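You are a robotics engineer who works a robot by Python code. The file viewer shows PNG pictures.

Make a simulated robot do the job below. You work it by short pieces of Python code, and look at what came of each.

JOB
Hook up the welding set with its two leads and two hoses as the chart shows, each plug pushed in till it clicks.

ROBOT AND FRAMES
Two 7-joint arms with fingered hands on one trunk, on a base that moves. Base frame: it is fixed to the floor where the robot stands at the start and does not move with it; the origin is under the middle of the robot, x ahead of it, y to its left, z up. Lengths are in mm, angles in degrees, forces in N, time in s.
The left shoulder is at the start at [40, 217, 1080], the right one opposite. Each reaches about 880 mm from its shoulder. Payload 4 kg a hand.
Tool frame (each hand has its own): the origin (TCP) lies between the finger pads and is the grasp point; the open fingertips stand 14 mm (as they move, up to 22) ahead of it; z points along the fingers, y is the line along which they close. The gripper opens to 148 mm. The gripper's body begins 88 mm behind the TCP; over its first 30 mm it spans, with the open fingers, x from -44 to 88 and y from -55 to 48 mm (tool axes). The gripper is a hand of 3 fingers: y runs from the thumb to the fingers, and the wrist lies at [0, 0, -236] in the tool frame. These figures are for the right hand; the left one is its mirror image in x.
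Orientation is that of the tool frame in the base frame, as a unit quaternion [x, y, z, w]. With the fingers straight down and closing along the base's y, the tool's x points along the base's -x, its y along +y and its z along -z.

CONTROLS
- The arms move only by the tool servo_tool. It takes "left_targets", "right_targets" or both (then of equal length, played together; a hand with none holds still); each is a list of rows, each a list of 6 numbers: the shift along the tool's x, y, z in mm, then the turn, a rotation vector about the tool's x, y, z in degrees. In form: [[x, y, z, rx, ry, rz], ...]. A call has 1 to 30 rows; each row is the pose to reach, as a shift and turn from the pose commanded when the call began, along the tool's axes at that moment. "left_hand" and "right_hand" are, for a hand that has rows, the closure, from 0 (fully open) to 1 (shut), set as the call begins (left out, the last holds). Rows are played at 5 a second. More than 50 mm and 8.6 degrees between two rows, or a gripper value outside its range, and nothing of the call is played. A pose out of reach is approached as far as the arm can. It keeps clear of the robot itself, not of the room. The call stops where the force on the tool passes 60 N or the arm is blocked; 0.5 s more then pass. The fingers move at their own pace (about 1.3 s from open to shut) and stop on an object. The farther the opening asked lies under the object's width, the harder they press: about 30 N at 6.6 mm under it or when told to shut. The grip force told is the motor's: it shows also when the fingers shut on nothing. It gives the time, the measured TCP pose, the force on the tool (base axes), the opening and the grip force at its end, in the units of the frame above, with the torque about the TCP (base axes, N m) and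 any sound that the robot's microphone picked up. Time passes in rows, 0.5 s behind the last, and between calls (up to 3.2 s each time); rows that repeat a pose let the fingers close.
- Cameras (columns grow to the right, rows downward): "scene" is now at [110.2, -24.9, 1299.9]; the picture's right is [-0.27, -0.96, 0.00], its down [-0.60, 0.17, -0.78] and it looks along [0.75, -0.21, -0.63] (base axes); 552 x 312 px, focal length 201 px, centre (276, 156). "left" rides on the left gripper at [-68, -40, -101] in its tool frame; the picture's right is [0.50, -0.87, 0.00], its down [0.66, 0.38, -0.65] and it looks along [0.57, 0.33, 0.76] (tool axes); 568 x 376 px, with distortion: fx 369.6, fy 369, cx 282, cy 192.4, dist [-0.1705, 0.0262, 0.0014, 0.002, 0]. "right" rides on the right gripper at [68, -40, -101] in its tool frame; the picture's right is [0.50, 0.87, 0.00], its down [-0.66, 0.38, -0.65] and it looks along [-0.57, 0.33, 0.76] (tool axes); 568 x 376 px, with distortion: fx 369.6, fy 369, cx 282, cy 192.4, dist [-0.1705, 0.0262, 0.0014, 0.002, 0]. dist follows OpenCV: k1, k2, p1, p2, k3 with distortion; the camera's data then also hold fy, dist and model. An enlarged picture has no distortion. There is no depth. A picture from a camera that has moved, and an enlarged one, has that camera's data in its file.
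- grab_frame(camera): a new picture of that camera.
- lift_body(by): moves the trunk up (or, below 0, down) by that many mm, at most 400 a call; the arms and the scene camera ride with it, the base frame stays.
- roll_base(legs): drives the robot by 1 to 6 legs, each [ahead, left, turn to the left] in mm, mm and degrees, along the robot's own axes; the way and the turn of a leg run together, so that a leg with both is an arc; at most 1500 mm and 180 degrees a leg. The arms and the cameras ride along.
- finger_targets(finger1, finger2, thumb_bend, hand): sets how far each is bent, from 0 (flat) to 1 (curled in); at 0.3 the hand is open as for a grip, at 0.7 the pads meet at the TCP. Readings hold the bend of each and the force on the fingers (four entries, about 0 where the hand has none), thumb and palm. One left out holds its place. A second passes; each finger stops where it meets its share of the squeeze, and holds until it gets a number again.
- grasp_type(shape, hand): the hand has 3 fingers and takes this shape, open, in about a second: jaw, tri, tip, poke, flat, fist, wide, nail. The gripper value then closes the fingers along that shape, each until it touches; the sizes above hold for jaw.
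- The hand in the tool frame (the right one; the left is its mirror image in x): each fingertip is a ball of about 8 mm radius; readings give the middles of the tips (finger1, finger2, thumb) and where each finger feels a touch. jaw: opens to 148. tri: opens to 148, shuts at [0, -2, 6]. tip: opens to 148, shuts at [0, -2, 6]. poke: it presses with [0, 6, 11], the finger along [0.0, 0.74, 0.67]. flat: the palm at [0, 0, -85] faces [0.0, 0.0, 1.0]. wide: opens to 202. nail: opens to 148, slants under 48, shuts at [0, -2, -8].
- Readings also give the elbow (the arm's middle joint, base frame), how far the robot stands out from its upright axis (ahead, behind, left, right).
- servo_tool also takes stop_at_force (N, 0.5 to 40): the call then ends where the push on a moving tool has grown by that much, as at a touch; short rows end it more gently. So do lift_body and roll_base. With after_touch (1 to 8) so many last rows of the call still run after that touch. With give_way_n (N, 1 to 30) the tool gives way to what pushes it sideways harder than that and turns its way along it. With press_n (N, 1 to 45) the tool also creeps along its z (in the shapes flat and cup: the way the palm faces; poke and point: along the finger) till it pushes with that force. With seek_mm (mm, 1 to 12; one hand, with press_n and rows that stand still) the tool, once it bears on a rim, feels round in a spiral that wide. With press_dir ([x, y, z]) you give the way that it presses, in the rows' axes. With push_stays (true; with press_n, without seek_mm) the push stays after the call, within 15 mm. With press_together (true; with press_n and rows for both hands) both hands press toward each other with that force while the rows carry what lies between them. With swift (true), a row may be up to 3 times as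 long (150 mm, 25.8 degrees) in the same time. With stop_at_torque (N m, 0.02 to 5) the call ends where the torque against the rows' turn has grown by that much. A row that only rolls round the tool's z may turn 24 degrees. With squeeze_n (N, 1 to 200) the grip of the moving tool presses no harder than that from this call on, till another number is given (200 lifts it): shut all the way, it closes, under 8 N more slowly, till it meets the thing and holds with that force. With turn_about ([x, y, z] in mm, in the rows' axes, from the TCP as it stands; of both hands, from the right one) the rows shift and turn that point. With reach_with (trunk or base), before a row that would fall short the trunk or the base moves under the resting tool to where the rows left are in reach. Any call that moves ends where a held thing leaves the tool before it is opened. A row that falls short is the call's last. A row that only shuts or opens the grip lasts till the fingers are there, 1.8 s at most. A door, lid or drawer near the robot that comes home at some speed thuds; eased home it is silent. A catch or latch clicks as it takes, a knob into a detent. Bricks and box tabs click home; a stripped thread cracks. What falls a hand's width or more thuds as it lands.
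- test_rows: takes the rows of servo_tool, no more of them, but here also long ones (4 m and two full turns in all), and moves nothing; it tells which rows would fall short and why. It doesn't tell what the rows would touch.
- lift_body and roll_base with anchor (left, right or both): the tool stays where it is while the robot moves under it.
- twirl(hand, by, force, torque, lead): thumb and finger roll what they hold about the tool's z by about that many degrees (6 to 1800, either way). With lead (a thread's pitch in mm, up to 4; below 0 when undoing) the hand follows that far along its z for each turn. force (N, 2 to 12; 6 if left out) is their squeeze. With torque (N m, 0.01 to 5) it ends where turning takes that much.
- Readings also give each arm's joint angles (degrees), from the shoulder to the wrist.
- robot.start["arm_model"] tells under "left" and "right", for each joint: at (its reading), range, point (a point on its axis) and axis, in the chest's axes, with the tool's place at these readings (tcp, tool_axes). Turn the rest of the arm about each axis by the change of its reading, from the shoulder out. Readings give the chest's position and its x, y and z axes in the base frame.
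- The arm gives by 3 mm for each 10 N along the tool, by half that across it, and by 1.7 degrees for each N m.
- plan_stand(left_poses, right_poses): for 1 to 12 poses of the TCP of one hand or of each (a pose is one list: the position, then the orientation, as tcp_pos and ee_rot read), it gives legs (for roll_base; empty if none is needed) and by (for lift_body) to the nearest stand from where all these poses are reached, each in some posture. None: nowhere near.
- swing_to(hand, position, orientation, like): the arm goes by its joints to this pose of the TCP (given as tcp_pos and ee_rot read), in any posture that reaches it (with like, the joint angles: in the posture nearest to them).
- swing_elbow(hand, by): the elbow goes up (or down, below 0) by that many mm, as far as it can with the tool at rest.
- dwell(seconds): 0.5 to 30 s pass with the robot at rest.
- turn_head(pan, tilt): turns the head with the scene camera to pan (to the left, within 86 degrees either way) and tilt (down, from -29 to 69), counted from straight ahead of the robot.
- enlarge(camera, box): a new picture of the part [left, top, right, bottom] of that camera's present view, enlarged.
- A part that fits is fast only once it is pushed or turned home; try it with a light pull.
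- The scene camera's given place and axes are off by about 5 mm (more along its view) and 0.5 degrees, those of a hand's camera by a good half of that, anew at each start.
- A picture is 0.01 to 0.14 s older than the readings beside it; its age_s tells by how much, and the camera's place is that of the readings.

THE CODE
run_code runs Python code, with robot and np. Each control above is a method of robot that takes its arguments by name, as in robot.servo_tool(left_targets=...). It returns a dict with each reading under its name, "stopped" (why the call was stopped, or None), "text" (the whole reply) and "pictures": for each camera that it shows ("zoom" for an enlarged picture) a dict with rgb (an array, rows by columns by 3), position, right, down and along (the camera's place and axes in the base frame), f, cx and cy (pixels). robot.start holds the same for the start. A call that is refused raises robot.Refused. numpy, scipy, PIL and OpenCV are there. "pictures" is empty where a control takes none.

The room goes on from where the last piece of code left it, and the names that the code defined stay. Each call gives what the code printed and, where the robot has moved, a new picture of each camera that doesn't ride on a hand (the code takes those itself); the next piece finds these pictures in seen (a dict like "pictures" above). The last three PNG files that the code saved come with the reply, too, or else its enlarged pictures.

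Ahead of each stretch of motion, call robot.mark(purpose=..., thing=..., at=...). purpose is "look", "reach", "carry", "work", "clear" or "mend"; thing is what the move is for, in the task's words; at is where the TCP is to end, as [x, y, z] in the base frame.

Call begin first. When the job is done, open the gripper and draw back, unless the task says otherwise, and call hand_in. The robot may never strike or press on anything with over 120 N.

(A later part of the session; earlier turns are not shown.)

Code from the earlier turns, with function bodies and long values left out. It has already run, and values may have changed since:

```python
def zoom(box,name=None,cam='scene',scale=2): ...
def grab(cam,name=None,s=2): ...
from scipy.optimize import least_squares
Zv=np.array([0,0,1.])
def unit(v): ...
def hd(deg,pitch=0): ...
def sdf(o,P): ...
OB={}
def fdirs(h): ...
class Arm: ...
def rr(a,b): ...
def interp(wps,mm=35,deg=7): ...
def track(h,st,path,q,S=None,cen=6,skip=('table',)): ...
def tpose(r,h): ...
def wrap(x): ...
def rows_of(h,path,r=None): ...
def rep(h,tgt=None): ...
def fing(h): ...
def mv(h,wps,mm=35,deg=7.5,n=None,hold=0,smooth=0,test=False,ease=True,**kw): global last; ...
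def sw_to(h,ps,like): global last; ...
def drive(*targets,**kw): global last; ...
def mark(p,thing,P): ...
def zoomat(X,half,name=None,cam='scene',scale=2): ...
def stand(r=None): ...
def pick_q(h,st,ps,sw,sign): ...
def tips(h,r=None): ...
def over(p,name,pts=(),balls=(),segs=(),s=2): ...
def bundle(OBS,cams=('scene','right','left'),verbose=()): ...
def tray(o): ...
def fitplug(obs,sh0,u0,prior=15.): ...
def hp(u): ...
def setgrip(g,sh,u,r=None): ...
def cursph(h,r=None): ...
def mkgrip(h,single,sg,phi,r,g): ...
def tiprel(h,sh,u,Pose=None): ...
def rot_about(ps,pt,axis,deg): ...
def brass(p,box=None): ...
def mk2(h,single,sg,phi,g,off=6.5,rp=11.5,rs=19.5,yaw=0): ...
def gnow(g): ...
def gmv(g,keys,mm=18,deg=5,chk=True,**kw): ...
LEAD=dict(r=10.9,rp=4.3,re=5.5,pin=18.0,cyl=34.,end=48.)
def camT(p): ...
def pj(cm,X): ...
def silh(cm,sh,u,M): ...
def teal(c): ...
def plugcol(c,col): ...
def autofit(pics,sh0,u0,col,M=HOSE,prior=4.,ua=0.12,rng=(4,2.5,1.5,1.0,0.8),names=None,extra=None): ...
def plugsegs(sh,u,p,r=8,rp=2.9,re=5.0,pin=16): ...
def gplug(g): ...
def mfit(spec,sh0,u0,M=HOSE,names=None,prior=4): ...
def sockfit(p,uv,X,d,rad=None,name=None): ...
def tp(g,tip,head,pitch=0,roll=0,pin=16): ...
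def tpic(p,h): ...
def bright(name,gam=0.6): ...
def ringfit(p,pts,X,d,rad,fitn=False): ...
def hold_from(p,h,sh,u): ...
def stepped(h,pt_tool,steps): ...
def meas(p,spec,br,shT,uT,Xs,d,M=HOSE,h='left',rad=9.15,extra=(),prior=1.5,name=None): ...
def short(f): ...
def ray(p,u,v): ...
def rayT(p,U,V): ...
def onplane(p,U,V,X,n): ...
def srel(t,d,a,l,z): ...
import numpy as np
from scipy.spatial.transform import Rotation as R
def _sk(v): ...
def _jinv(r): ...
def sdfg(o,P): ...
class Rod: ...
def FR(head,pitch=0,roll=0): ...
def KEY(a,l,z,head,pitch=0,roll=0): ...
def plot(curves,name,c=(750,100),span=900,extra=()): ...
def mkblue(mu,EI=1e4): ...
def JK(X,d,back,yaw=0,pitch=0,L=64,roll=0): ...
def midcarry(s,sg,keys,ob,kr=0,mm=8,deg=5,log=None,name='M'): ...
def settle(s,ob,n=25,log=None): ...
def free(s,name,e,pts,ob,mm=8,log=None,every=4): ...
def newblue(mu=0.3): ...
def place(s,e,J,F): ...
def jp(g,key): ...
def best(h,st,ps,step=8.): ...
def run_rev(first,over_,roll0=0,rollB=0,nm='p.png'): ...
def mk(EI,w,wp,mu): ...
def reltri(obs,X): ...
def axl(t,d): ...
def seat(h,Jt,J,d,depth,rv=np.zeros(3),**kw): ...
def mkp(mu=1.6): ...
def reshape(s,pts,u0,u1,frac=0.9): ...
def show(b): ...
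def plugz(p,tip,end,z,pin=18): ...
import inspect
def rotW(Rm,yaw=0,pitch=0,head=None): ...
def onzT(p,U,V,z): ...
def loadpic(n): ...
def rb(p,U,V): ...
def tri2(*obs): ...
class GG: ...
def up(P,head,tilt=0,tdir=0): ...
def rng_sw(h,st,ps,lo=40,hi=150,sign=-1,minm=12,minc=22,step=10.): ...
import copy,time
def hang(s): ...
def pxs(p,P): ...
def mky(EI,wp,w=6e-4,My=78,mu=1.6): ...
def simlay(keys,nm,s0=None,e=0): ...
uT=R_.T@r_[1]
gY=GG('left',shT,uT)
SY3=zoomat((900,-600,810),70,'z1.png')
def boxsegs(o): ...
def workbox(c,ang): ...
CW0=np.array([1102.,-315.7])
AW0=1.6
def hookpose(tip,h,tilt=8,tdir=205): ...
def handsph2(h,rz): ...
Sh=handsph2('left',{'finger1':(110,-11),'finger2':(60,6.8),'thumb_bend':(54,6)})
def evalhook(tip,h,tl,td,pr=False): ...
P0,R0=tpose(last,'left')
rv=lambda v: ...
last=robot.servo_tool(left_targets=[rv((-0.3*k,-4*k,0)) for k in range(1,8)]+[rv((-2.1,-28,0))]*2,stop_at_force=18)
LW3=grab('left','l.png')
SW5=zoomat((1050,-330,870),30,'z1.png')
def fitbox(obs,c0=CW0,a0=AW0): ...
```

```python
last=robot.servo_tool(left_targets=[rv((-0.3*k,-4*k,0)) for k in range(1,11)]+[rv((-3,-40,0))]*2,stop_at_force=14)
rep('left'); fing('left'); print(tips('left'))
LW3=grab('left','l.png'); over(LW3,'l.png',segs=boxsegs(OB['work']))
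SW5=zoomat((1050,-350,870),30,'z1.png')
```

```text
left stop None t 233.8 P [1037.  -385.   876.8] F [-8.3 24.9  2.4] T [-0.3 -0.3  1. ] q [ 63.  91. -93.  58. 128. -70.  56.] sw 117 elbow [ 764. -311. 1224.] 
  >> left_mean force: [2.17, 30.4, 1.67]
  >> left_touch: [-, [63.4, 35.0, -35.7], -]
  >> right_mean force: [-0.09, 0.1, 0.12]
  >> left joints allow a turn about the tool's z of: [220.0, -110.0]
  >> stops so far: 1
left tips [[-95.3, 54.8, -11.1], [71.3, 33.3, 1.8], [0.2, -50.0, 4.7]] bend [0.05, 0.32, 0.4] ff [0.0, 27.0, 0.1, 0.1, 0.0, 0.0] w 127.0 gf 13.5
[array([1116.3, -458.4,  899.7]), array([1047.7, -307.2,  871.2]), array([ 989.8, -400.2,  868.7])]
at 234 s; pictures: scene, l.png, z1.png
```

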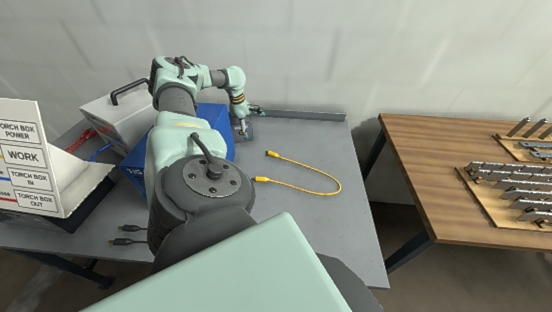

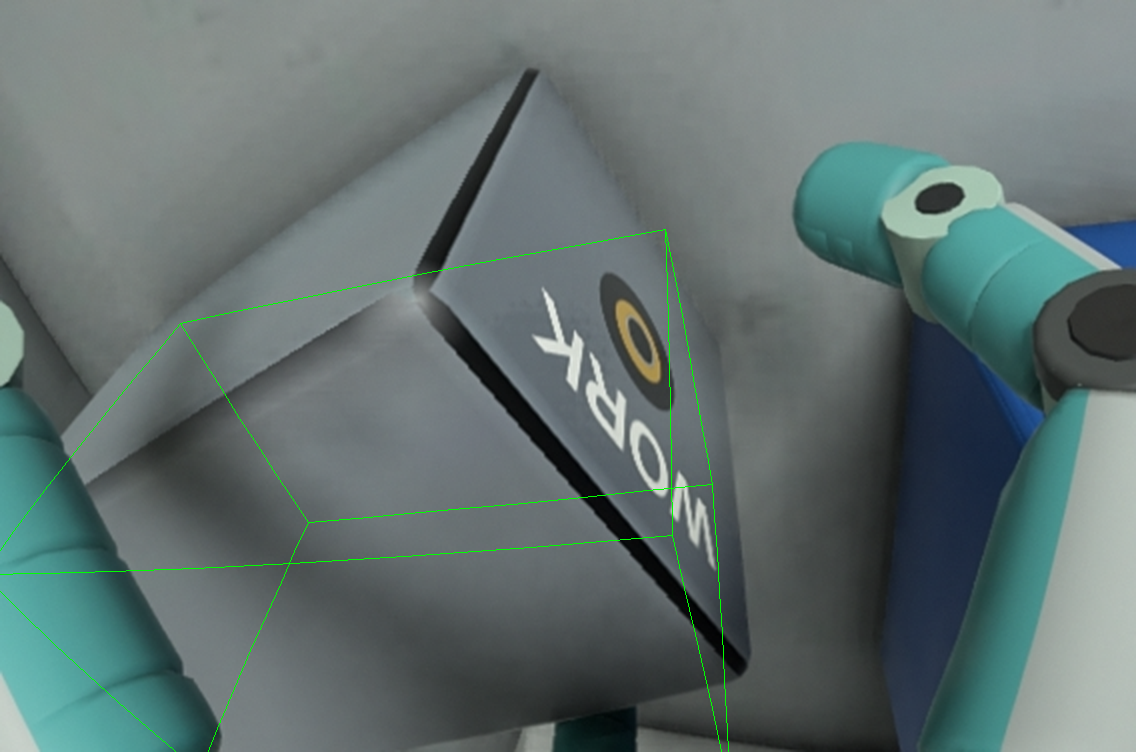

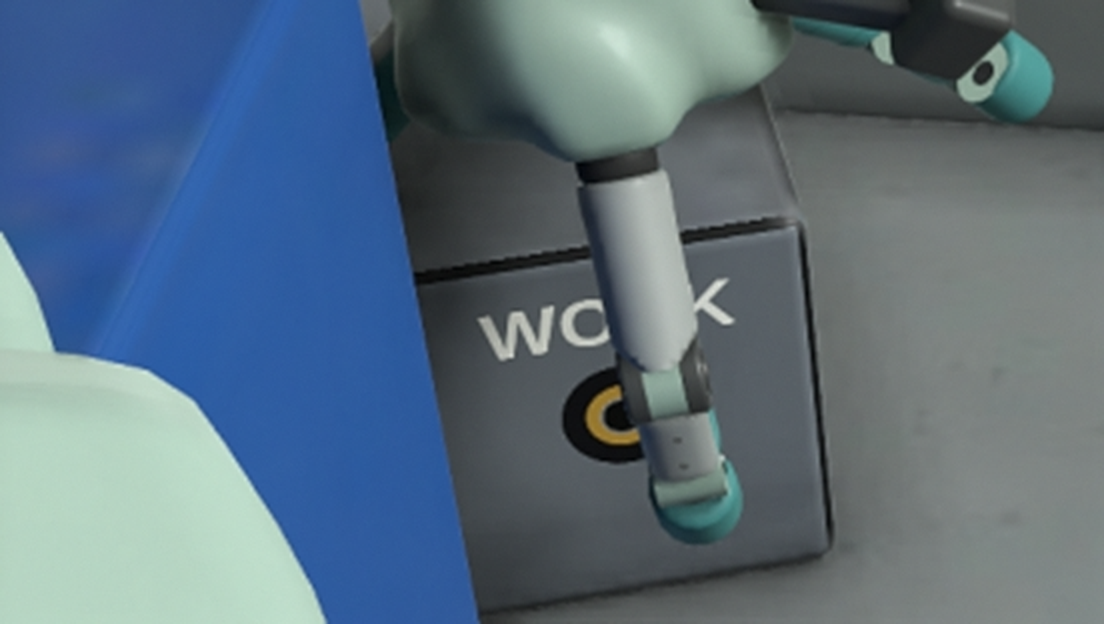

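```python
vb=fitbox([(LW3,(-1,-1,0),538,68),(LW3,(-1,1,0),720,348),(LW3,(-1,-1,1),426,296),(LW3,(-1,1,1),752,678)])
vb2=fitbox([(SW5,(-1,-1,0),833,553),(SW5,(-1,-1,1),803,217)])
print('ring',ringfit(LW3,[(603,275),(600,290),(612,335),(640,390),(665,410),(674,395),(665,345),(640,295),(617,275)],np.r_[vb[:2],859]-hd(vb[2])*80,hd(vb[2]),15.2))
print(tri2((LW3,637,341),(SW5,618,415)))
print('inv corner',[onzT(SW5,U,V,z)[:2].round(0) for U,V,z in [(362,0,1000),(480,620,840)]])
```

```text
box [1105.1 -341.5   20.7] shift 26.0 turn 19.1 socket [1030.2 -369.7  859. ] res [0.5 1.7 0.8 0.8]
box [1134.5 -381.1   -8.9] shift 73.0 turn -10.5 socket [1055.4 -368.7  859. ] res [0.7 0.7]
ring [1028.5 -372.7  860.7] (20.7, 0.0) rms 0.50
ring (array([1028.5, -372.7,  860.7]), array([0.9, 0.4, 0. ]))
(array([1029.4, -370.9,  858.4]), [0.1, 0.1])
inv corner [array([ 991., -341.]), array([ 973., -348.])]
at 234 s; pictures: none, as the robot has not moved
```

```python
OB['work']=workbox(vb[:2]+np.array([-0.6,-1]),vb[2]); XW=np.array([1029.4,-371,858.7]); dW=hd(20.7)
JA,uA=plugz(SY3,(368,210),(463,251),812.5); JB2,uB2=plugz(SY3,(263,422),(387,431),812.5)
Sc=handsph2('left',{'finger1':(4,2),'finger2':(10,1),'thumb_bend':(18,4)})
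st=stand(); print(st)
for roll in (-10,-20,-30,-40):
    for back,yaw in ((30,0),(0,0)):
        ps=gY.pose(XW-dW*back,dW,roll); W=ps[0]+Sc[:,:3]@ps[1].T
        print(roll,back,[(k,round(float((sdf(OB[k],W)-Sc[:,3]).min()),1),int((sdf(OB[k],W)-Sc[:,3]).argmin())) for k in ('work','inverter')],[(x[0],x[2],x[3]) for x in rng_sw('left',st,ps,lo=70,minm=10,minc=15)][::2])
```

```text
tip [ 966.2 -487.3  812.5] junction [ 940.  -546.6  812.5] len 64.8 (66.2, 0.0)
tip [ 811.9 -451.4  812.5] junction [ 812.7 -517.6  812.5] len 66.2 (90.7, 0.0)
(np.float64(244.5451919088314), np.float64(-578.6131229680803), np.float64(-56.193939002783495), np.float64(1232.3))
-10 30 [('work', 32.6, 11), ('inverter', -1.5, 18)] [(100, 40, 24), (120, 44, 47), (140, 28, 52)]
-10 0 [('work', 2.6, 11), ('inverter', 8.6, 18)] [(100, 51, 30), (120, 11, 41), (140, 15, 50)]
-20 30 [('work', 32.6, 11), ('inverter', 7.3, 18)] [(100, 51, 35), (120, 19, 70)]
-20 0 [('work', 2.6, 11), ('inverter', 13.0, 18)] [(90, 48, 33), (110, 46, 60)]
-30 30 [('work', 32.6, 11), ('inverter', 16.9, 18)] [(90, 35, 24), (110, 45, 70)]
-30 0 [('work', 2.6, 11), ('inverter', 20.5, 18)] [(80, 32, 16), (100, 46, 49), (120, 39, 83)]
-40 30 [('work', 32.7, 11), ('inverter', 25.2, 16)] [(90, 24, 28), (110, 41, 64), (130, 21, 104)]
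-40 0 [('work', 2.9, 11), ('inverter', 26.0, 16)] [(70, 22, 40), (90, 32, 51), (110, 37, 73), (130, 28, 99)]
at 234 s; pictures: none, as the robot has not moved
```

```python
P0,R0=tpose(last,'left')
mark('clear','WORK box',P0+np.array([0,15,70]))
last=robot.servo_tool(left_targets=[rv(v) for v in [(0,12,0),(0,26,1),(0,36,8),(0,38,28),(0,37,55),(-2,28,78)]])
rep('left'); fing('left')
def pickpose(J,u,x=-12.,y=-8.,h='left',tilt=2.,yaw=2.,z=0):
    "upright junction pinch: plug junction at tool (x,y); TCP z = z"
    head=np.degrees(np.arctan2(u[1],u[0]))
    if h=='left': P,Rm=up((0,0,0),head-yaw,tilt,head+180); v=np.array([x,y,0])
    else: P,Rm=up((0,0,0),head+180+yaw,tilt,head+180); v=np.array([-x,y,0])
    P=np.array(J,float)-Rm@v; P[2]=z; return P,Rm
psY=pickpose(JA,uA,z=816.5)
mark('reach','yellow work lead plug',psY[0])
P1,R1=tpose(last,'left')
wps=[up((1005,-470,945),85,3,200),(psY[0]+np.array([3,6,60.]),psY[1]),(psY[0]+Zv*25,psY[1])]
o=track('left',st,interp([(P1,R1)]+wps,30,6),np.array(last['left_joint angles']),S=Sh); print({k:v for k,v in o.items() if k!='q'},o['q'][-1].round(0))
mv('left',wps,mm=28,deg=7,smooth=10,left_hand=0.70,squeeze_n=30,hold=1)
fing('left')
L1=zoom([230,60,470,219],'z1.png','left'); over(L1,'z1.png',segs=plugsegs(JA+uA*48,uA,L1,10.5,4.15,5,18))
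```

```text
left stop None t 235.7 P [1040.6 -377.8  954.5] F [ 1.  -0.5 -0.2] T [-0. -0.  0.] q [ 68.  96. -81.  60. 127. -88.  61.] sw 102 elbow [ 749. -293. 1238.] 
  >> left joints allow a turn about the tool's z of: [230.0, -110.0]
  >> stops so far: 1
left tips [[-95.3, 54.8, -11.1], [38.0, 20.3, 6.7], [0.2, -50.0, 4.7]] bend [0.05, 0.51, 0.43] ff [0.1, 0.0, 0.0, 0.0, 0.0, 0.0] w 127.8 gf 0.1
{'err': 0.0, 'arm': (66.0, 'invhandle', 6, 9), 'hand': (24.5, 'work', 7, 4), 'marg': 40} [ 57.  81. -81.  82. 109. -79.  54.]
left stop None t 238.2 P [ 951.9 -536.9  841.3] F [-0.2 -0.6  0.1] T [-0. -0.  0.] q [ 58.  84. -83.  84. 109. -79.  54.] sw 108 elbow [ 781. -351. 1198.] err [-0.5  2.4 -0.2] 0.25
  >> left joints allow a turn about the tool's z of: [220.0, -120.0]
  >> stops so far: 1
left tips [[-26.0, 15.3, 5.7], [26.0, 14.9, 6.4], [0.0, -29.9, 6.7]] bend [0.58, 0.58, 0.59] ff [0.1, 0.0, 0.1, 0.0, 0.0, 0.0] w 42.6 gf 0.1
at 238 s; pictures: scene, z1.png
```

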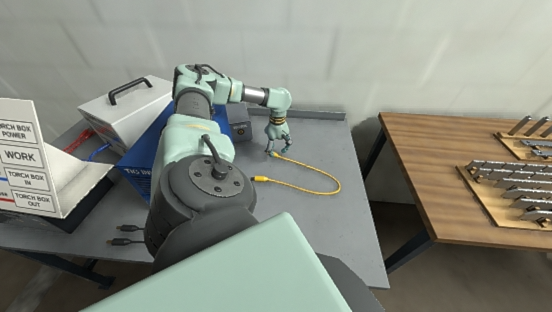

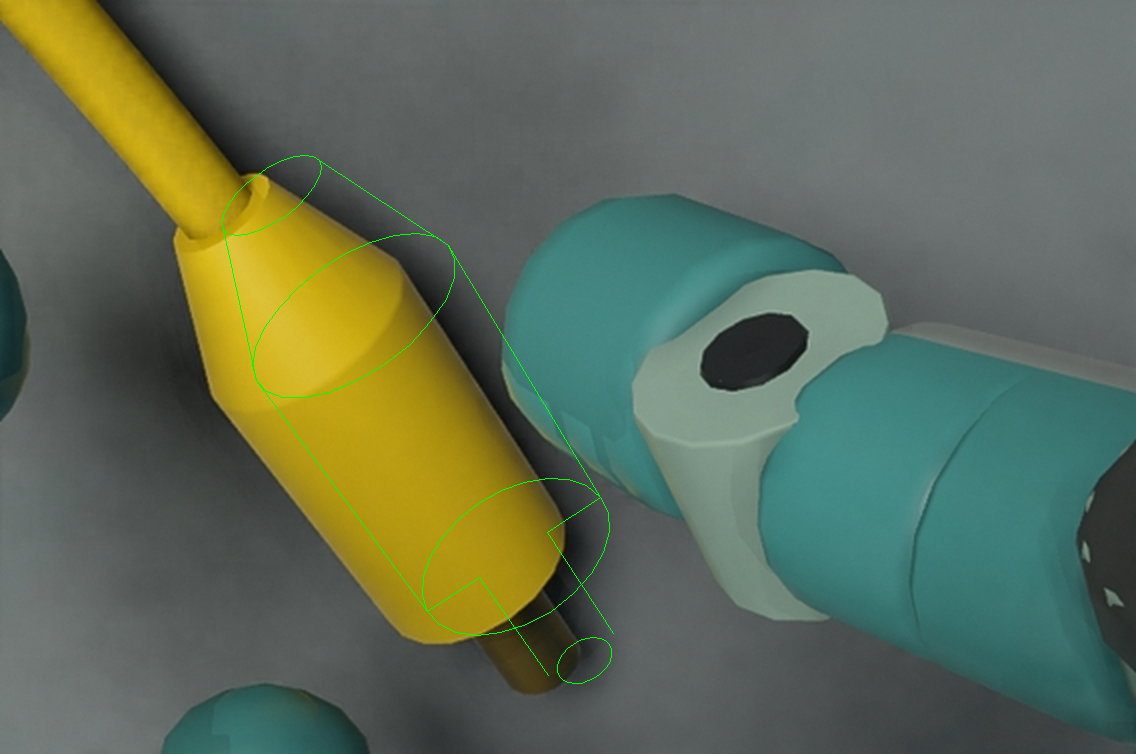

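```python
def pickfix(p,spec,J0,u0,M,x=-11.5,y=-8.5,h='left',name='z1.png'):
    sh,u=mfit([(p,spec)],np.array(J0)+u0*48,u0,M=M,names=[name]); J=sh-48*u; P_,R_=tpic(p,h)
    uh=unit(u*[1,1,0]); ps=pickpose(J,uh,x,y,h,z=J[2]+7); dP=ps[0]-P_
    print('junction',J.round(1),'tool',(R_.T@(J-P_)).round(1),'move',dP.round(1),'turn',round(rr(R_,ps[1]),1)); return dP,ps[1],J,uh
def descend(h,dP,Rm,extra=5):
    P0,R0=tpose(last,h)
    mv(h,[(P0+np.array([dP[0],dP[1],min(-5,dP[2]+17)]),Rm),(P0+dP-Zv*extra,Rm)],mm=5,ease=False,stop_at_force=2.5); print(tips(h))
dP,Rm,J,u=pickfix(L1,dict(rear=[(175,236),(195,252),(230,238),(262,208),(268,182)],ring=[(212,394),(250,412),(300,400),(370,345),(400,265)],sh=[(403,635),(440,644),(480,637),(525,607),(558,566),(565,530)],side=[(260,455),(320,530),(380,607),(440,325),(490,402),(540,478)],pin=[(480,640),(505,678),(545,594),(572,638)],tiprim=[(535,693),(567,678)]),JA,uA,LEAD)
```

```text
fit res [0.0, 0.1, 0.1, 0.1, 0.1, 0.0, 0.0, 0.1, 0.2, 0.1, 0.0, 0.0, 0.2, 0.0, 0.0, 0.1, 0.1, 0.2, 0.1, 0.0, 0.0, 0.0, 0.0, 0.3, 0.2, 0.1, 0.1, 0.1] sd [0.5 0.6 0.8 0.  0. ]
sh [ 963.4 -504.5  811.2] (66.8, 0.3) moved [ 4.  -1.8 -1.3]
junction [ 944.5 -548.6  810.9] tool [-12.6  -3.1  30.3] move [  4.8  -2.  -23.8] turn 0.8
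at 238 s; pictures: z1.png
```

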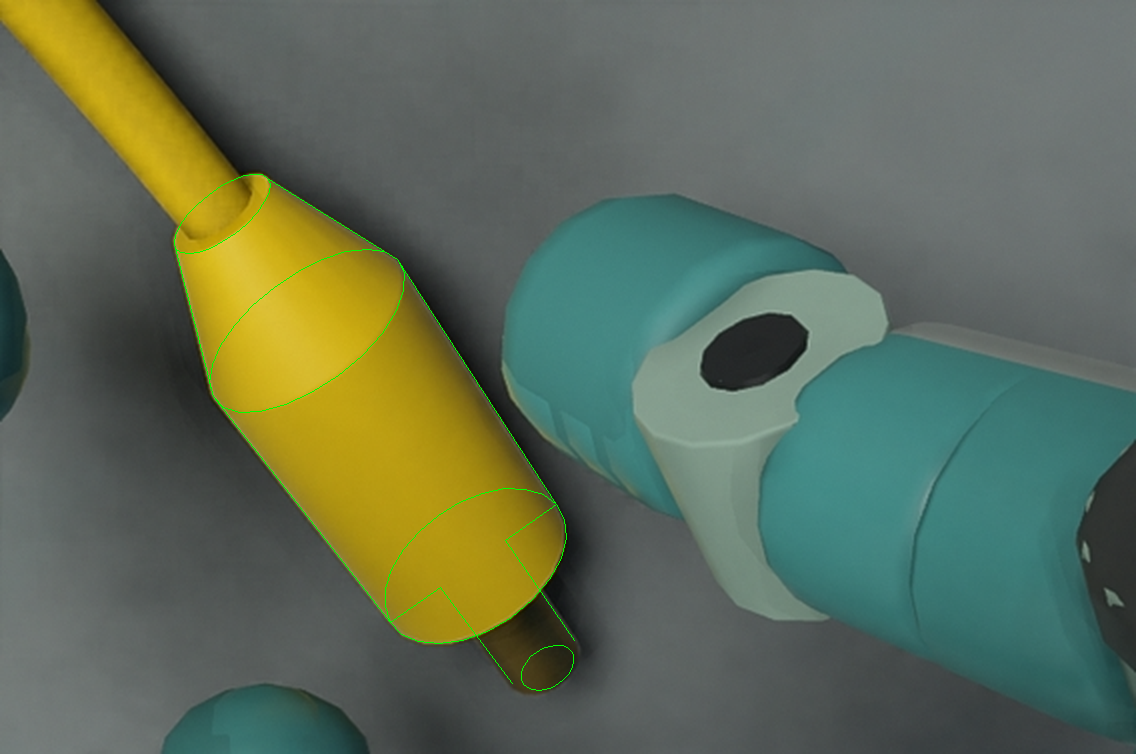

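```python
descend('left',dP+u*1.5,Rm)
last=robot.servo_tool(left_targets=[[0,0,0,0,0,0]]*9,left_hand=1.0,squeeze_n=30)
rep('left'); fing('left')
L1=zoom([230,110,470,269],'z1.png','left')
```

```text
left stop stopped in row 7 (left hand): the force on the tool changed by as much as was asked; the commanded pose now lies on the row's line, as far along as the tool got t 240.4 P [ 956.  -536.9  816.6] F [ 0.2 -1.   0.7] T [-0. -0.  0.] q [ 55.  82. -83.  80. 109. -74.  50.] sw 111 elbow [ 783. -358. 1184.] err [-1.3  0.7  4.1] 0.33
  >> left_touch: [[-27.2, 9.6, 14.8], -, -]
  >> left joints allow a turn about the tool's z of: [220.0, -120.0]
  >> stops so far: 1
  >> stopped in row 7 (left hand): the force on the tool changed by as much as was asked; the commanded pose now lies on the row's line, as far along as the tool got
[array([ 958.8, -566.8,  810.1]), array([ 980.7, -519.6,  811. ]), array([ 929.1, -523.9,  809.9])]
left stop None t 243.2 P [ 956.  -537.3  816.6] F [ 0.4 -0.3 -0.7] T [-0. -0. -0.] q [ 56.  81. -83.  80. 109. -74.  51.] sw 111 elbow [ 783. -358. 1184.] 
  >> left_mean force: [-0.15, -0.06, 0.1]
  >> left_touch: [[-3.4, 2.9, 1.8], [3.8, 3.2, 0.7], [1.0, -17.3, 4.9]]
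  >> right_mean force: [0.04, 0.07, 0.12]
  >> left joints allow a turn about the tool's z of: [220.0, -120.0]
  >> stops so far: 1
left tips [[-5.6, 6.5, 1.8], [5.7, 6.5, 1.2], [0.3, -21.6, 4.5]] bend [0.71, 0.71, 0.62] ff [24.2, 20.7, 0.1, 0.0, 33.5, 0.1] w 24.0 gf 30.2
at 243 s; pictures: scene, z1.png
```

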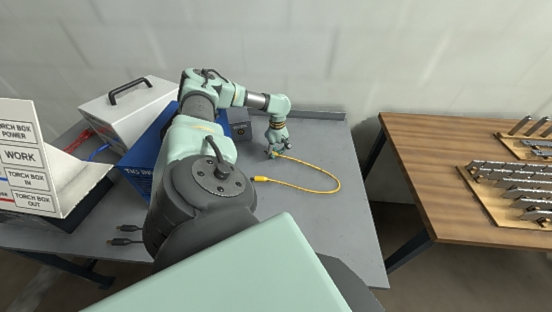

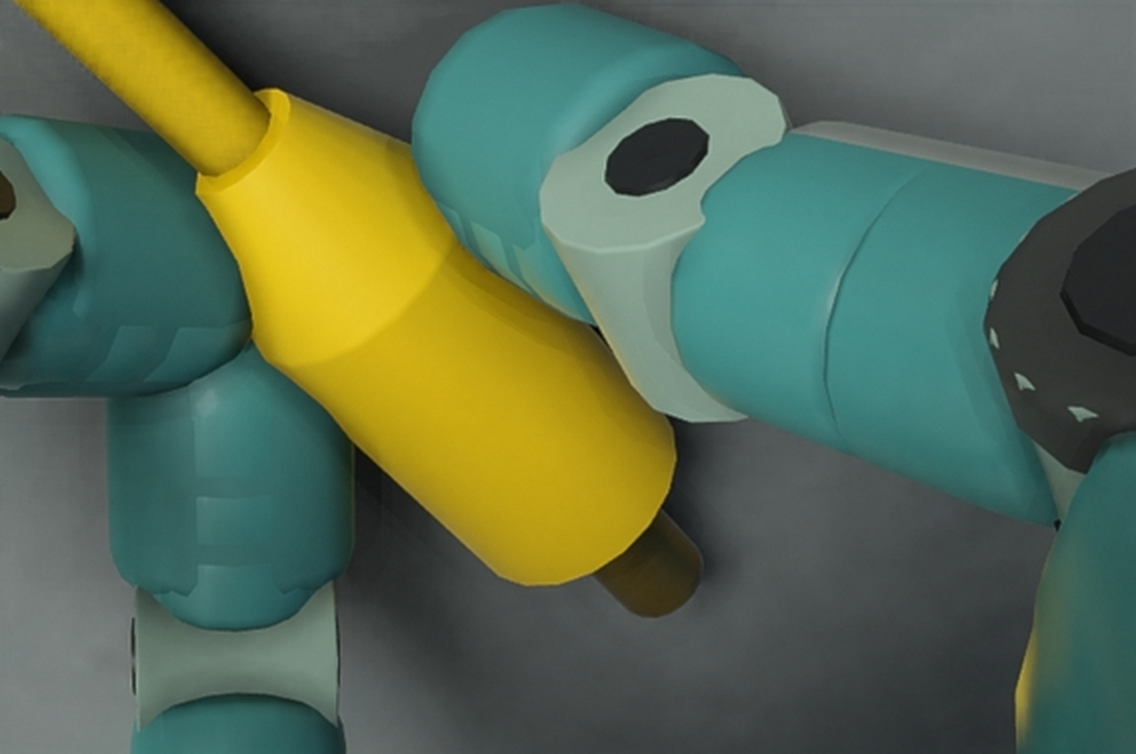

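```python
def refit(p,spec,shT,uT,M,h='left',name='z1.png'):
    P_,R_=tpic(p,h); sh,u=mfit([(p,spec)],P_+R_@shT,R_@uT,M=M,names=[name]); a,b=R_.T@(sh-P_),R_.T@u; print('shT',a.round(1),'uT',b.round(3).tolist(),'J',(a-48*b).round(1)); return a,b
shT,uT=refit(L1,dict(rear=[(197,178),(210,197),(245,178),(280,135),(290,100),(272,89)],ring=[(265,358),(300,367),(350,350),(400,315),(440,262)],sh=[(497,575),(535,585),(590,574),(640,537),(672,485),(672,425)],side=[(355,445),(420,505),(480,562),(610,347),(640,387)],pin=[(597,576),(627,607),(663,512),(697,552)],tiprim=[(655,616),(695,595)]),np.array([37,-12,6.]),uT,LEAD)
gY=GG('left',shT,uT)
def curS(h='left'):
    T=np.array(last[h+'_fingertips']); return handsph2(h,{k:(float(t@d_),t[2]) for (k,d_),t in zip(fdirs(h).items(),T)})
Sc=curS(); print(Sc[7:14].round(0))
for roll in (-20,-30,-45,-60,-70):
    for back in (30,0):
        ps=gY.pose(XW-dW*back,dW,roll); W=ps[0]+Sc[:,:3]@ps[1].T
        print(roll,back,[(k,round(float((sdf(OB[k],W)-Sc[:,3]).min()),1),int((sdf(OB[k],W)-Sc[:,3]).argmin())) for k in ('work','inverter','table')],[(x[0],x[2],x[3]) for x in rng_sw('left',st,ps,lo=70,minm=10,minc=15)][::2])
```

```text
fit res [0.7, 0.1, 0.1, 0.3, 0.1, 0.1, 0.0, 0.1, 0.0, 0.1, 0.1, 0.1, 0.1, 0.0, 0.0, 0.0, 0.0, 0.1, 0.1, 0.2, 0.2, 0.2, 0.0, 0.1, 0.3, 0.0, 0.1, 0.0] sd [0.5 0.6 0.7 0.  0. ]
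sh [ 962.7 -501.1  812. ] (73.2, -0.8) moved [ 0.7 -0.9 -0.4]
shT [ 36.5 -11.    6.4] uT [0.988, -0.147, 0.049] J [-10.9  -3.9   4. ]
[[  7.   4.   1.   8.]
 [ 14.   8.  -5.   8.]
 [ 20.  12. -11.   9.]
 [ 29.  17. -24.  10.]
 [ 38.  22. -38.  10.]
 [ 36.  21. -63.  11.]
 [ 35.  20. -88.  11.]]
-20 30 [('work', 25.4, 11), ('inverter', 2.5, 18), ('table', 48.1, 0)] [(100, 55, 34), (120, 16, 69)]
-20 0 [('work', -4.6, 11), ('inverter', 21.8, 18), ('table', 48.1, 0)] [(90, 51, 30), (110, 50, 59)]
-30 30 [('work', 25.4, 11), ('inverter', 13.1, 18), ('table', 46.6, 0)] [(90, 37, 24), (110, 49, 70)]
-30 0 [('work', -4.4, 11), ('inverter', 27.4, 18), ('table', 46.6, 0)] [(90, 42, 31), (110, 50, 68), (130, 18, 91)]
-45 30 [('work', 25.8, 11), ('inverter', 23.1, 16), ('table', 43.9, 7)] [(80, 16, 26), (100, 31, 50), (120, 42, 84), (140, 10, 120)]
-45 0 [('work', -2.4, 11), ('inverter', 33.8, 16), ('table', 43.9, 7)] [(70, 27, 63), (90, 31, 69), (110, 31, 83), (130, 31, 102)]
-60 30 [('work', 25.9, 11), ('inverter', 27.8, 14), ('table', 38.7, 9)] [(70, 15, 123), (90, 15, 123), (110, 15, 123), (130, 15, 123), (150, 15, 123)]
-60 0 [('work', -2.2, 11), ('inverter', 36.7, 14), ('table', 38.7, 9)] []
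-70 30 [('work', 25.6, 11), ('inverter', 30.3, 14), ('table', 31.0, 11)] []
-70 0 [('work', -3.3, 11), ('inverter', 38.7, 14), ('table', 31.0, 11)] []
at 243 s; pictures: z1.png
```

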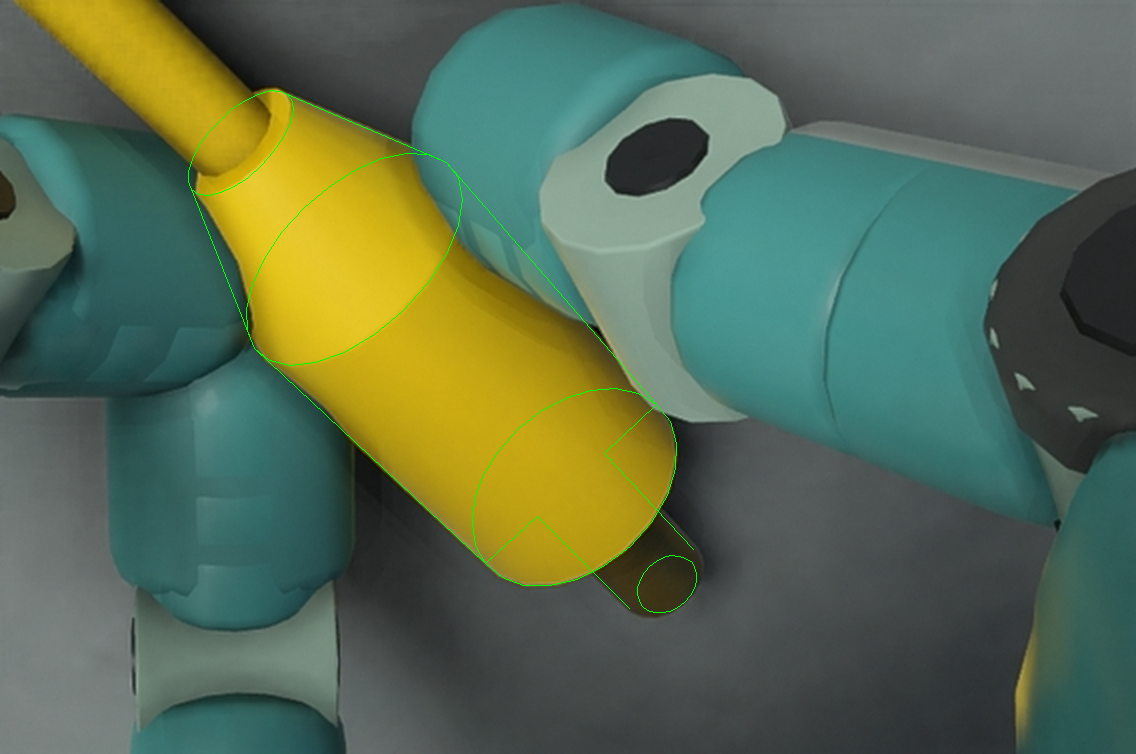

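```python
ypx2=[(463,251),(540,277),(620,307),(700,339),(780,372),(850,408),(895,447),(911,485),(897,517),(850,536),(790,540),(720,528),(640,507),(560,480),(480,455),(387,431)]
ypts2=np.array([onzT(SY3,U,V,806) for U,V in ypx2])
yel=mky(4000,.35,8e-4); n_=yel.n
tmp=Rod(ypts2,66,90.7,ds=np.linalg.norm(np.diff(ypts2,axis=0),axis=1).sum()/(n_-2),lp=66); print(tmp.n,n_,tmp.Lc,yel.Lc)
yel.R=tmp.R.copy(); yel.p0=tmp.p0+Zv*6
obY={k:OB[k] for k in ('table','inverter','work','splash')}
for i in range(4): yel.step(obY,30)
print(yel.plug(0),yel.plug(1))
JW=XW-dW*78
sB=simlay([KEY(945,-540,835,70,0,0),KEY(950,-470,862,42,0,20),(JW,FR(20.7,0,40)),(XW-dW*48,FR(20.7,0,40))],'p2.png')
```

```text
37 37 587.2853983157112 591.8653615080808
(array([ 906.4, -536.4,  811.3]), array([0.2, 1. , 0. ])) (array([ 854.2, -526.2,  811.5]), array([0.1, 1. , 0. ]))
J [ 945. -540.  835.] dir (70.0, 0.0) F [-0.2 -0.2 -0.6] M(roll,pitch,yaw) [ 1. -3. -7.] max 7 0.7 contacts ['table'] self 0
J [ 950. -470.  862.] dir (42.0, 0.0) F [-0.1 -0.4 -0.6] M(roll,pitch,yaw) [-2. -0. 33.] max 33 0.8 contacts ['table'] self 0
J [ 956. -399.  859.] dir (20.7, 0.0) F [-0.  -0.5 -0.6] M(roll,pitch,yaw) [-6. 24. 50.] max 56 0.8 contacts ['inverter', 'table'] self 0
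J [ 984. -388.  859.] dir (20.7, 0.0) F [-19.6  -8.2  -0.7] M(roll,pitch,yaw) [-6. 28. 58.] max 64 21.2 contacts ['inverter', 'table', 'work'] self 0
free plug [ 849. -415.  811.] (71.1, 2.4)
at 243 s; pictures: p2.png
```

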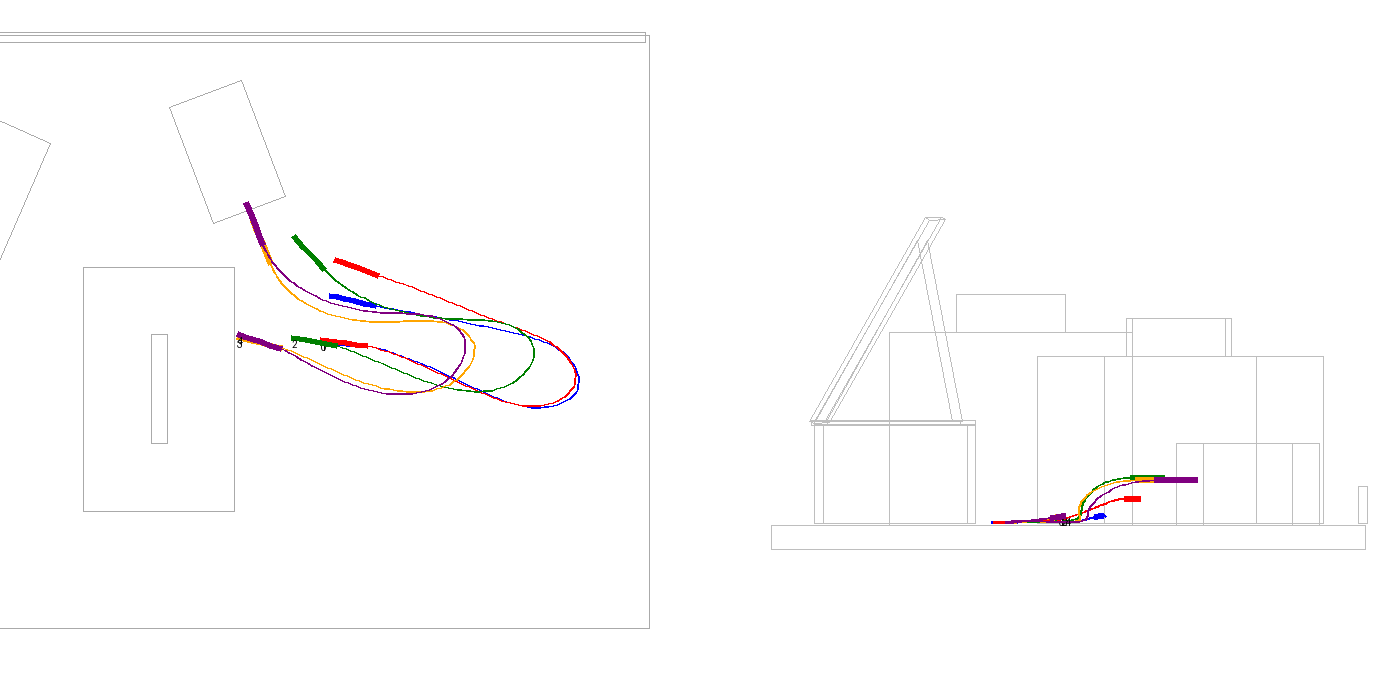

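```python
y2=copy.deepcopy(yel); y2.R=tmp.R.copy(); y2.p0=tmp.p0+Zv*6
Rrel=np.swapaxes(y2.R[:-1],1,2)@y2.R[1:]; y2.R0=y2.R0@R.from_rotvec(0.8*R.from_matrix(np.swapaxes(y2.R0,1,2)@Rrel).as_rotvec()).as_matrix()
for i in range(4): y2.step(obY,30)
print(y2.plug(0),y2.plug(1))
sA=simlay([KEY(945,-540,835,70,0,0),KEY(950,-470,862,42,0,20),(JW,FR(20.7,0,40))],'p1.png',y2)
sB=simlay([KEY(950,-545,860,66,5,0),KEY(1000,-520,960,45,15,10),KEY(990,-450,960,25,10,25),KEY(950,-420,890,20,0,40),(JW,FR(20.7,0,40))],'p2.png',y2)
```

```text
(array([ 945.4, -546.2,  811.4]), array([0.4, 0.9, 0. ])) (array([ 816.2, -516.8,  811.5]), array([-0.,  1.,  0.]))
J [ 945. -540.  835.] dir (70.0, 0.0) F [-0.1 -0.2 -0.5] M(roll,pitch,yaw) [ 1. -3. -7.] max 8 0.7 contacts ['table'] self 0
J [ 950. -470.  862.] dir (42.0, 0.0) F [-0.1 -0.4 -0.6] M(roll,pitch,yaw) [-2.  0. 30.] max 30 0.8 contacts ['table'] self 0
J [ 956. -399.  859.] dir (20.7, 0.0) F [ 0.1 -0.5 -0.6] M(roll,pitch,yaw) [-6. 25. 50.] max 56 0.8 contacts ['table'] self 0
free plug [ 794. -429.  812.] (97.2, 1.8)
J [ 950. -545.  860.] dir (66.0, 5.0) F [-0.1 -0.2 -0.6] M(roll,pitch,yaw) [ 1. -3. -5.] max 6 0.7 contacts ['table'] self 0
J [1000. -520.  960.] dir (45.0, 15.0) F [-0.1 -0.2 -0.7] M(roll,pitch,yaw) [ -0. -11.  19.] max 22 0.8 contacts ['table'] self 0
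J [ 990. -450.  960.] dir (25.0, 10.0) F [ 0.1 -0.3 -0.7] M(roll,pitch,yaw) [-1. -3. 51.] max 51 0.8 contacts ['table'] self 0
J [ 950. -420.  890.] dir (20.0, 0.0) F [ 0.3 -0.3 -0.6] M(roll,pitch,yaw) [-3. 24. 66.] max 70 0.8 contacts ['table'] self 0
J [ 956. -399.  859.] dir (20.7, 0.0) F [ 0.2 -0.4 -0.6] M(roll,pitch,yaw) [-5. 32. 62.] max 70 0.8 contacts ['table'] self 0
free plug [ 800. -472.  812.] (113.5, 1.8)
at 243 s; pictures: p1.png, p2.png
```

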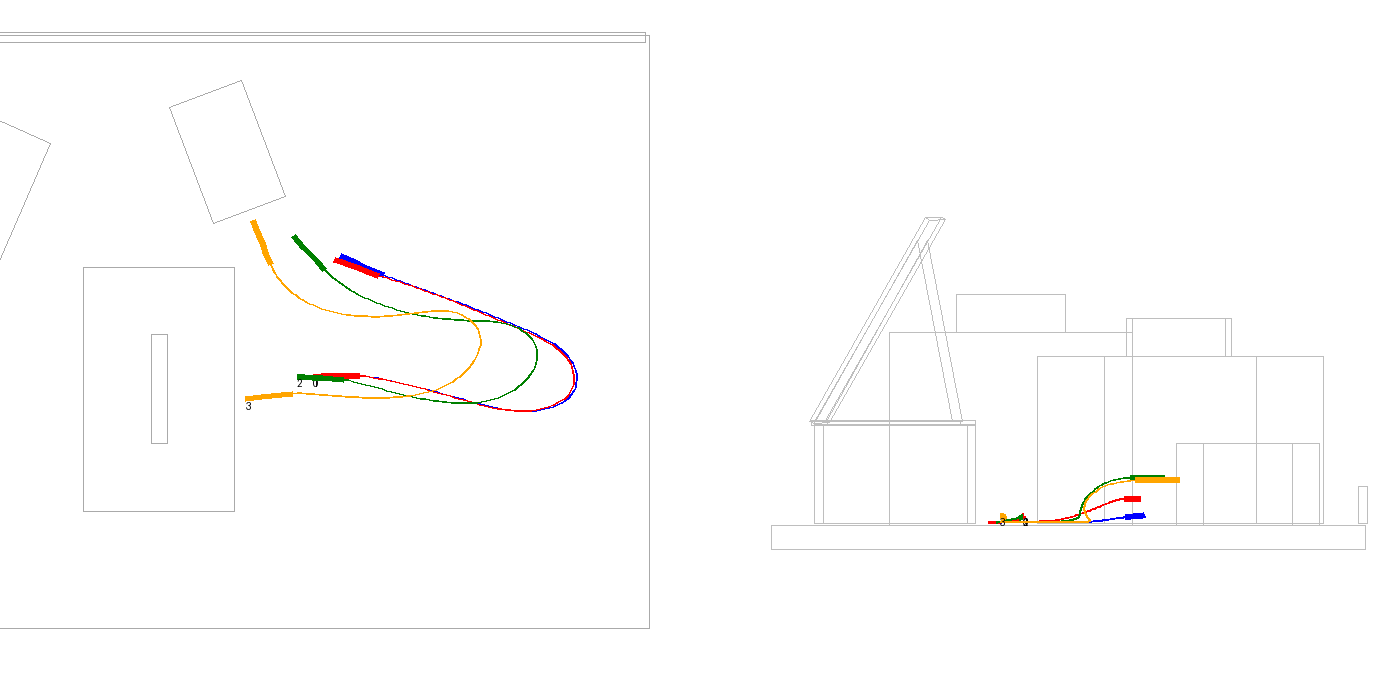

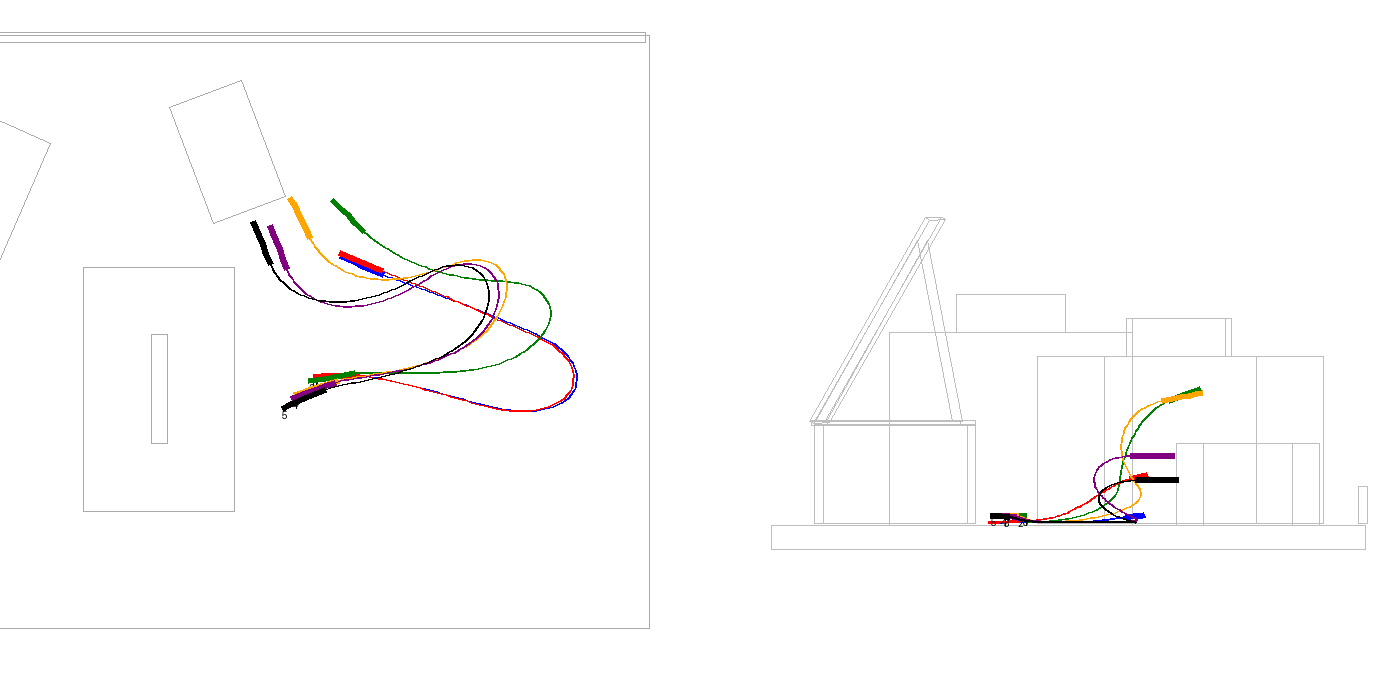

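```python
Jp=XW-dW*78
keys=[KEY(947,-546,835,72,2,0),KEY(985,-515,925,47,10,10),KEY(972,-452,920,27,5,25),KEY(950,-415,872,21,0,35),KEY(*Jp,20.7,0,35)]
wps=[jp(gY,k) for k in keys]; print(wps[-1][0],gY.pose(XW-dW*30,dW,-35)[0],rr(wps[-1][1],gY.pose(XW-dW*30,dW,-35)[1]))
o=track('left',st,interp([tpose(last,'left')]+wps,20,5),np.array(last['left_joint angles']),S=Sc); print({k:v for k,v in o.items() if k!='q'},o['q'][-1].round(0))
if o['err']<1 and o['hand'][0]>8 and o['arm'][0]>20:
    mark('carry','yellow work lead plug to WORK',wps[-1][0])
    mv('left',wps,mm=18,deg=5,smooth=8,hold=1); fing('left')
    L1=zoom([280,170,450,283],'z1.png','left'); SW5=zoomat(XW-dW*25,22,'z2.png')
```

```text
[ 968.3 -401.7  859.3] [ 968.3 -401.7  859.3] 5.593116125980512e-15
{'err': 0.0, 'arm': (62.2, 'inverter', 6, 18), 'hand': (17.8, 'inverter', 16, 18), 'marg': 41} [  57.   75.  -82.   61.  115. -117.    4.]
left stop None t 247.7 P [ 968.6 -402.8  857.9] F [ 0.2 -0.3  0. ] T [-0.  -0.1  0.1] q [  56.   76.  -82.   63.  115. -117.    5.] sw 108 elbow [ 793. -386. 1170.] err [ 0.2 -1.1 -1.4] 0.57
  >> left_touch: [[-2.6, 0.4, 1.9], [6.2, 1.8, 3.0], [0.9, -18.7, 4.8]]
  >> left joints allow a turn about the tool's z of: [180.0, -170.0]
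  >> stops so far: 1
left tips [[-4.5, 5.5, 2.0], [8.6, 5.6, 2.7], [0.4, -22.5, 5.6]] bend [0.72, 0.7, 0.61] ff [23.4, 19.6, 0.1, 0.0, 37.2, 0.0] w 24.1 gf 29.8
at 248 s; pictures: scene, z1.png, z2.png
```

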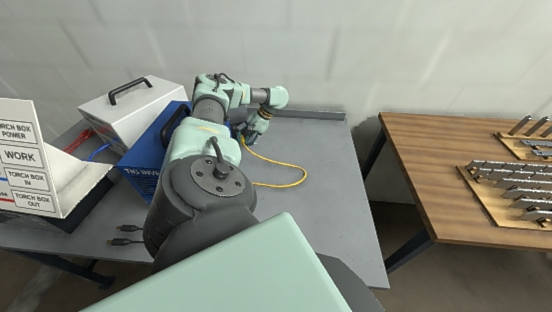

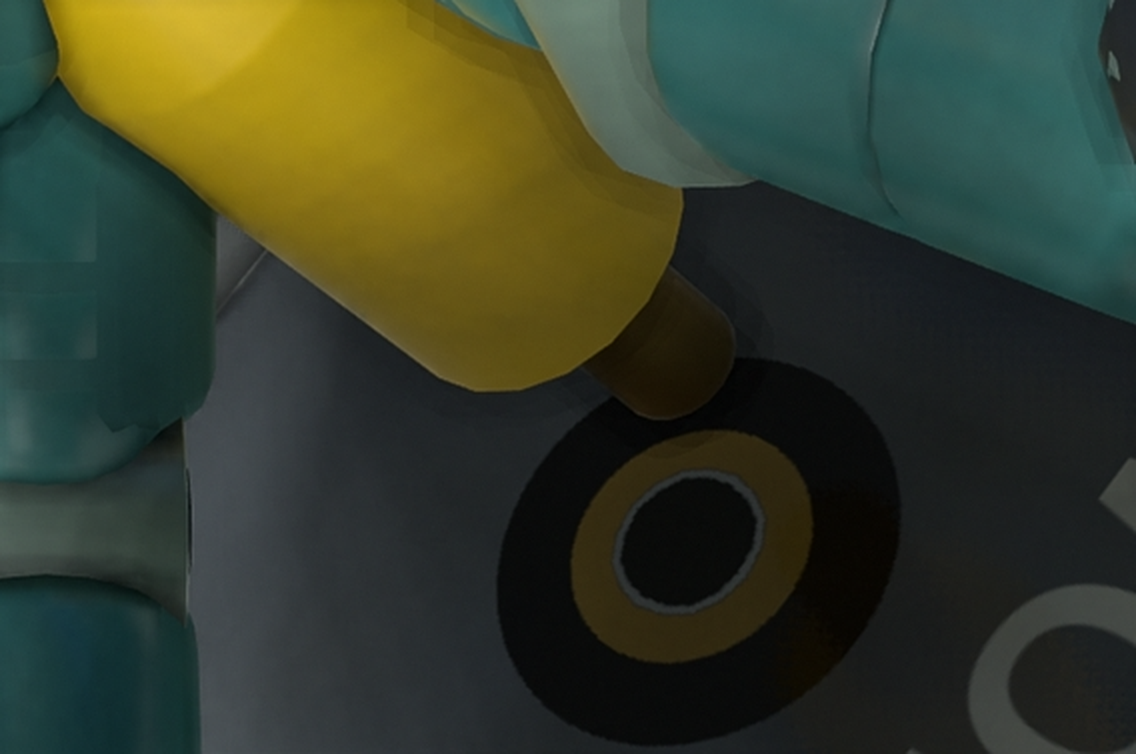

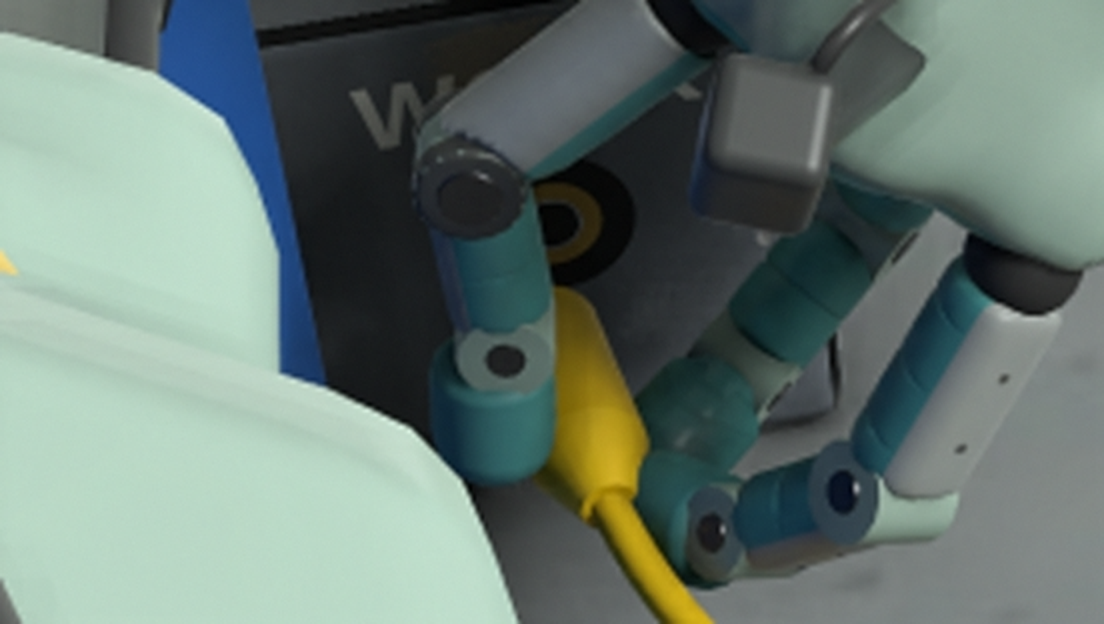

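```python
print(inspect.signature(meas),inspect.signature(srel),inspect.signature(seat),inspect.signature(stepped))
def measure(p,spec,ring,shT,uT,Xs,dS,M,h='left',rad=15.2,name='z1.png',extra=None):
    a,b=refit(p,spec,shT,uT,M,h,name); P_,R_=tpic(p,h); sh,u=P_+R_@a,R_@b; Xn,_=ringfit(p,ring,Xs,dS,rad); tip=sh+u*M['pin']; lf=np.cross(Zv,dS); t=tip-Xn
    print('tip rel socket: along %.1f left %.1f up %.1f | yaw %.1f pitch %.1f'%(t@dS,t@lf,t[2],wrap(hp(u)[0]-hp(dS)[0]),hp(u)[1]))
    th=np.linspace(0,2*np.pi,40)[:,None]
    over(p,name,segs=plugsegs(sh,u,p,M['r'],M['rp'],M['re'],M['pin'])+[list(Xn+r_*(lf*np.cos(th)+Zv*np.sin(th))) for r_ in (15.2,9.15)]+[[tip,tip-dS*(t@dS)]])
    return a,b,t,u,Xn
spec=dict(ring=[(82,110),(130,122),(190,97),(245,50)],sh=[(440,379),(478,392),(525,388),(570,371),(612,341),(650,298),(677,247),(683,200)],side=[(220,212),(300,272),(400,349)],pin=[(585,368),(635,408),(672,268),(722,314)],tiprim=[(665,420),(705,404),(733,360)])
ringW=[(498,590),(520,680),(575,732),(650,745),(740,724),(820,670),(880,595),(900,520),(885,435),(830,377),(760,358),(600,407),(540,470)]
shT,uT,t,u,Xs=measure(L1,spec,ringW,shT,uT,XW,dW,LEAD)
print(ringfit(L1,[(572,570),(590,630),(660,662),(740,642),(795,588),(812,520),(790,460),(720,430),(640,455),(590,510)],XW,dW,9.15))
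print(ringfit(L1,[(621,555),(640,595),(680,605),(730,585),(757,530),(740,490),(700,476),(650,497)],XW,dW,4.7))
```

```text
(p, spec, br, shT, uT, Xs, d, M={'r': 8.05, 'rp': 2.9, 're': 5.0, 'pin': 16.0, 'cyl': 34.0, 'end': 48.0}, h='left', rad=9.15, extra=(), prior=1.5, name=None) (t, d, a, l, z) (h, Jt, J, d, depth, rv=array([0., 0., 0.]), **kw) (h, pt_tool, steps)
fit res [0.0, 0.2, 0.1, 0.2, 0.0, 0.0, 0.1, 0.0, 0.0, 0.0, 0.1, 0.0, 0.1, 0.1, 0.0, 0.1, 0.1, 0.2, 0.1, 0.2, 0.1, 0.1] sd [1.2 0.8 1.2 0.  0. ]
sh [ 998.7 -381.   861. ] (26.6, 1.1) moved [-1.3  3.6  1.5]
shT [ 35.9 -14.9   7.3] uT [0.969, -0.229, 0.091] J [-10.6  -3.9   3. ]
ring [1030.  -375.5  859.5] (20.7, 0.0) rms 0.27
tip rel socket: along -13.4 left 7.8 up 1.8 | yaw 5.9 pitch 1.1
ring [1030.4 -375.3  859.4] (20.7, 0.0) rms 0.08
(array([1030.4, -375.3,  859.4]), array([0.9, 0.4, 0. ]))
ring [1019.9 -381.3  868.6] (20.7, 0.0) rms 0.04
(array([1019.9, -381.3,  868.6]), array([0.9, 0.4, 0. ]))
at 248 s; pictures: z1.png
```

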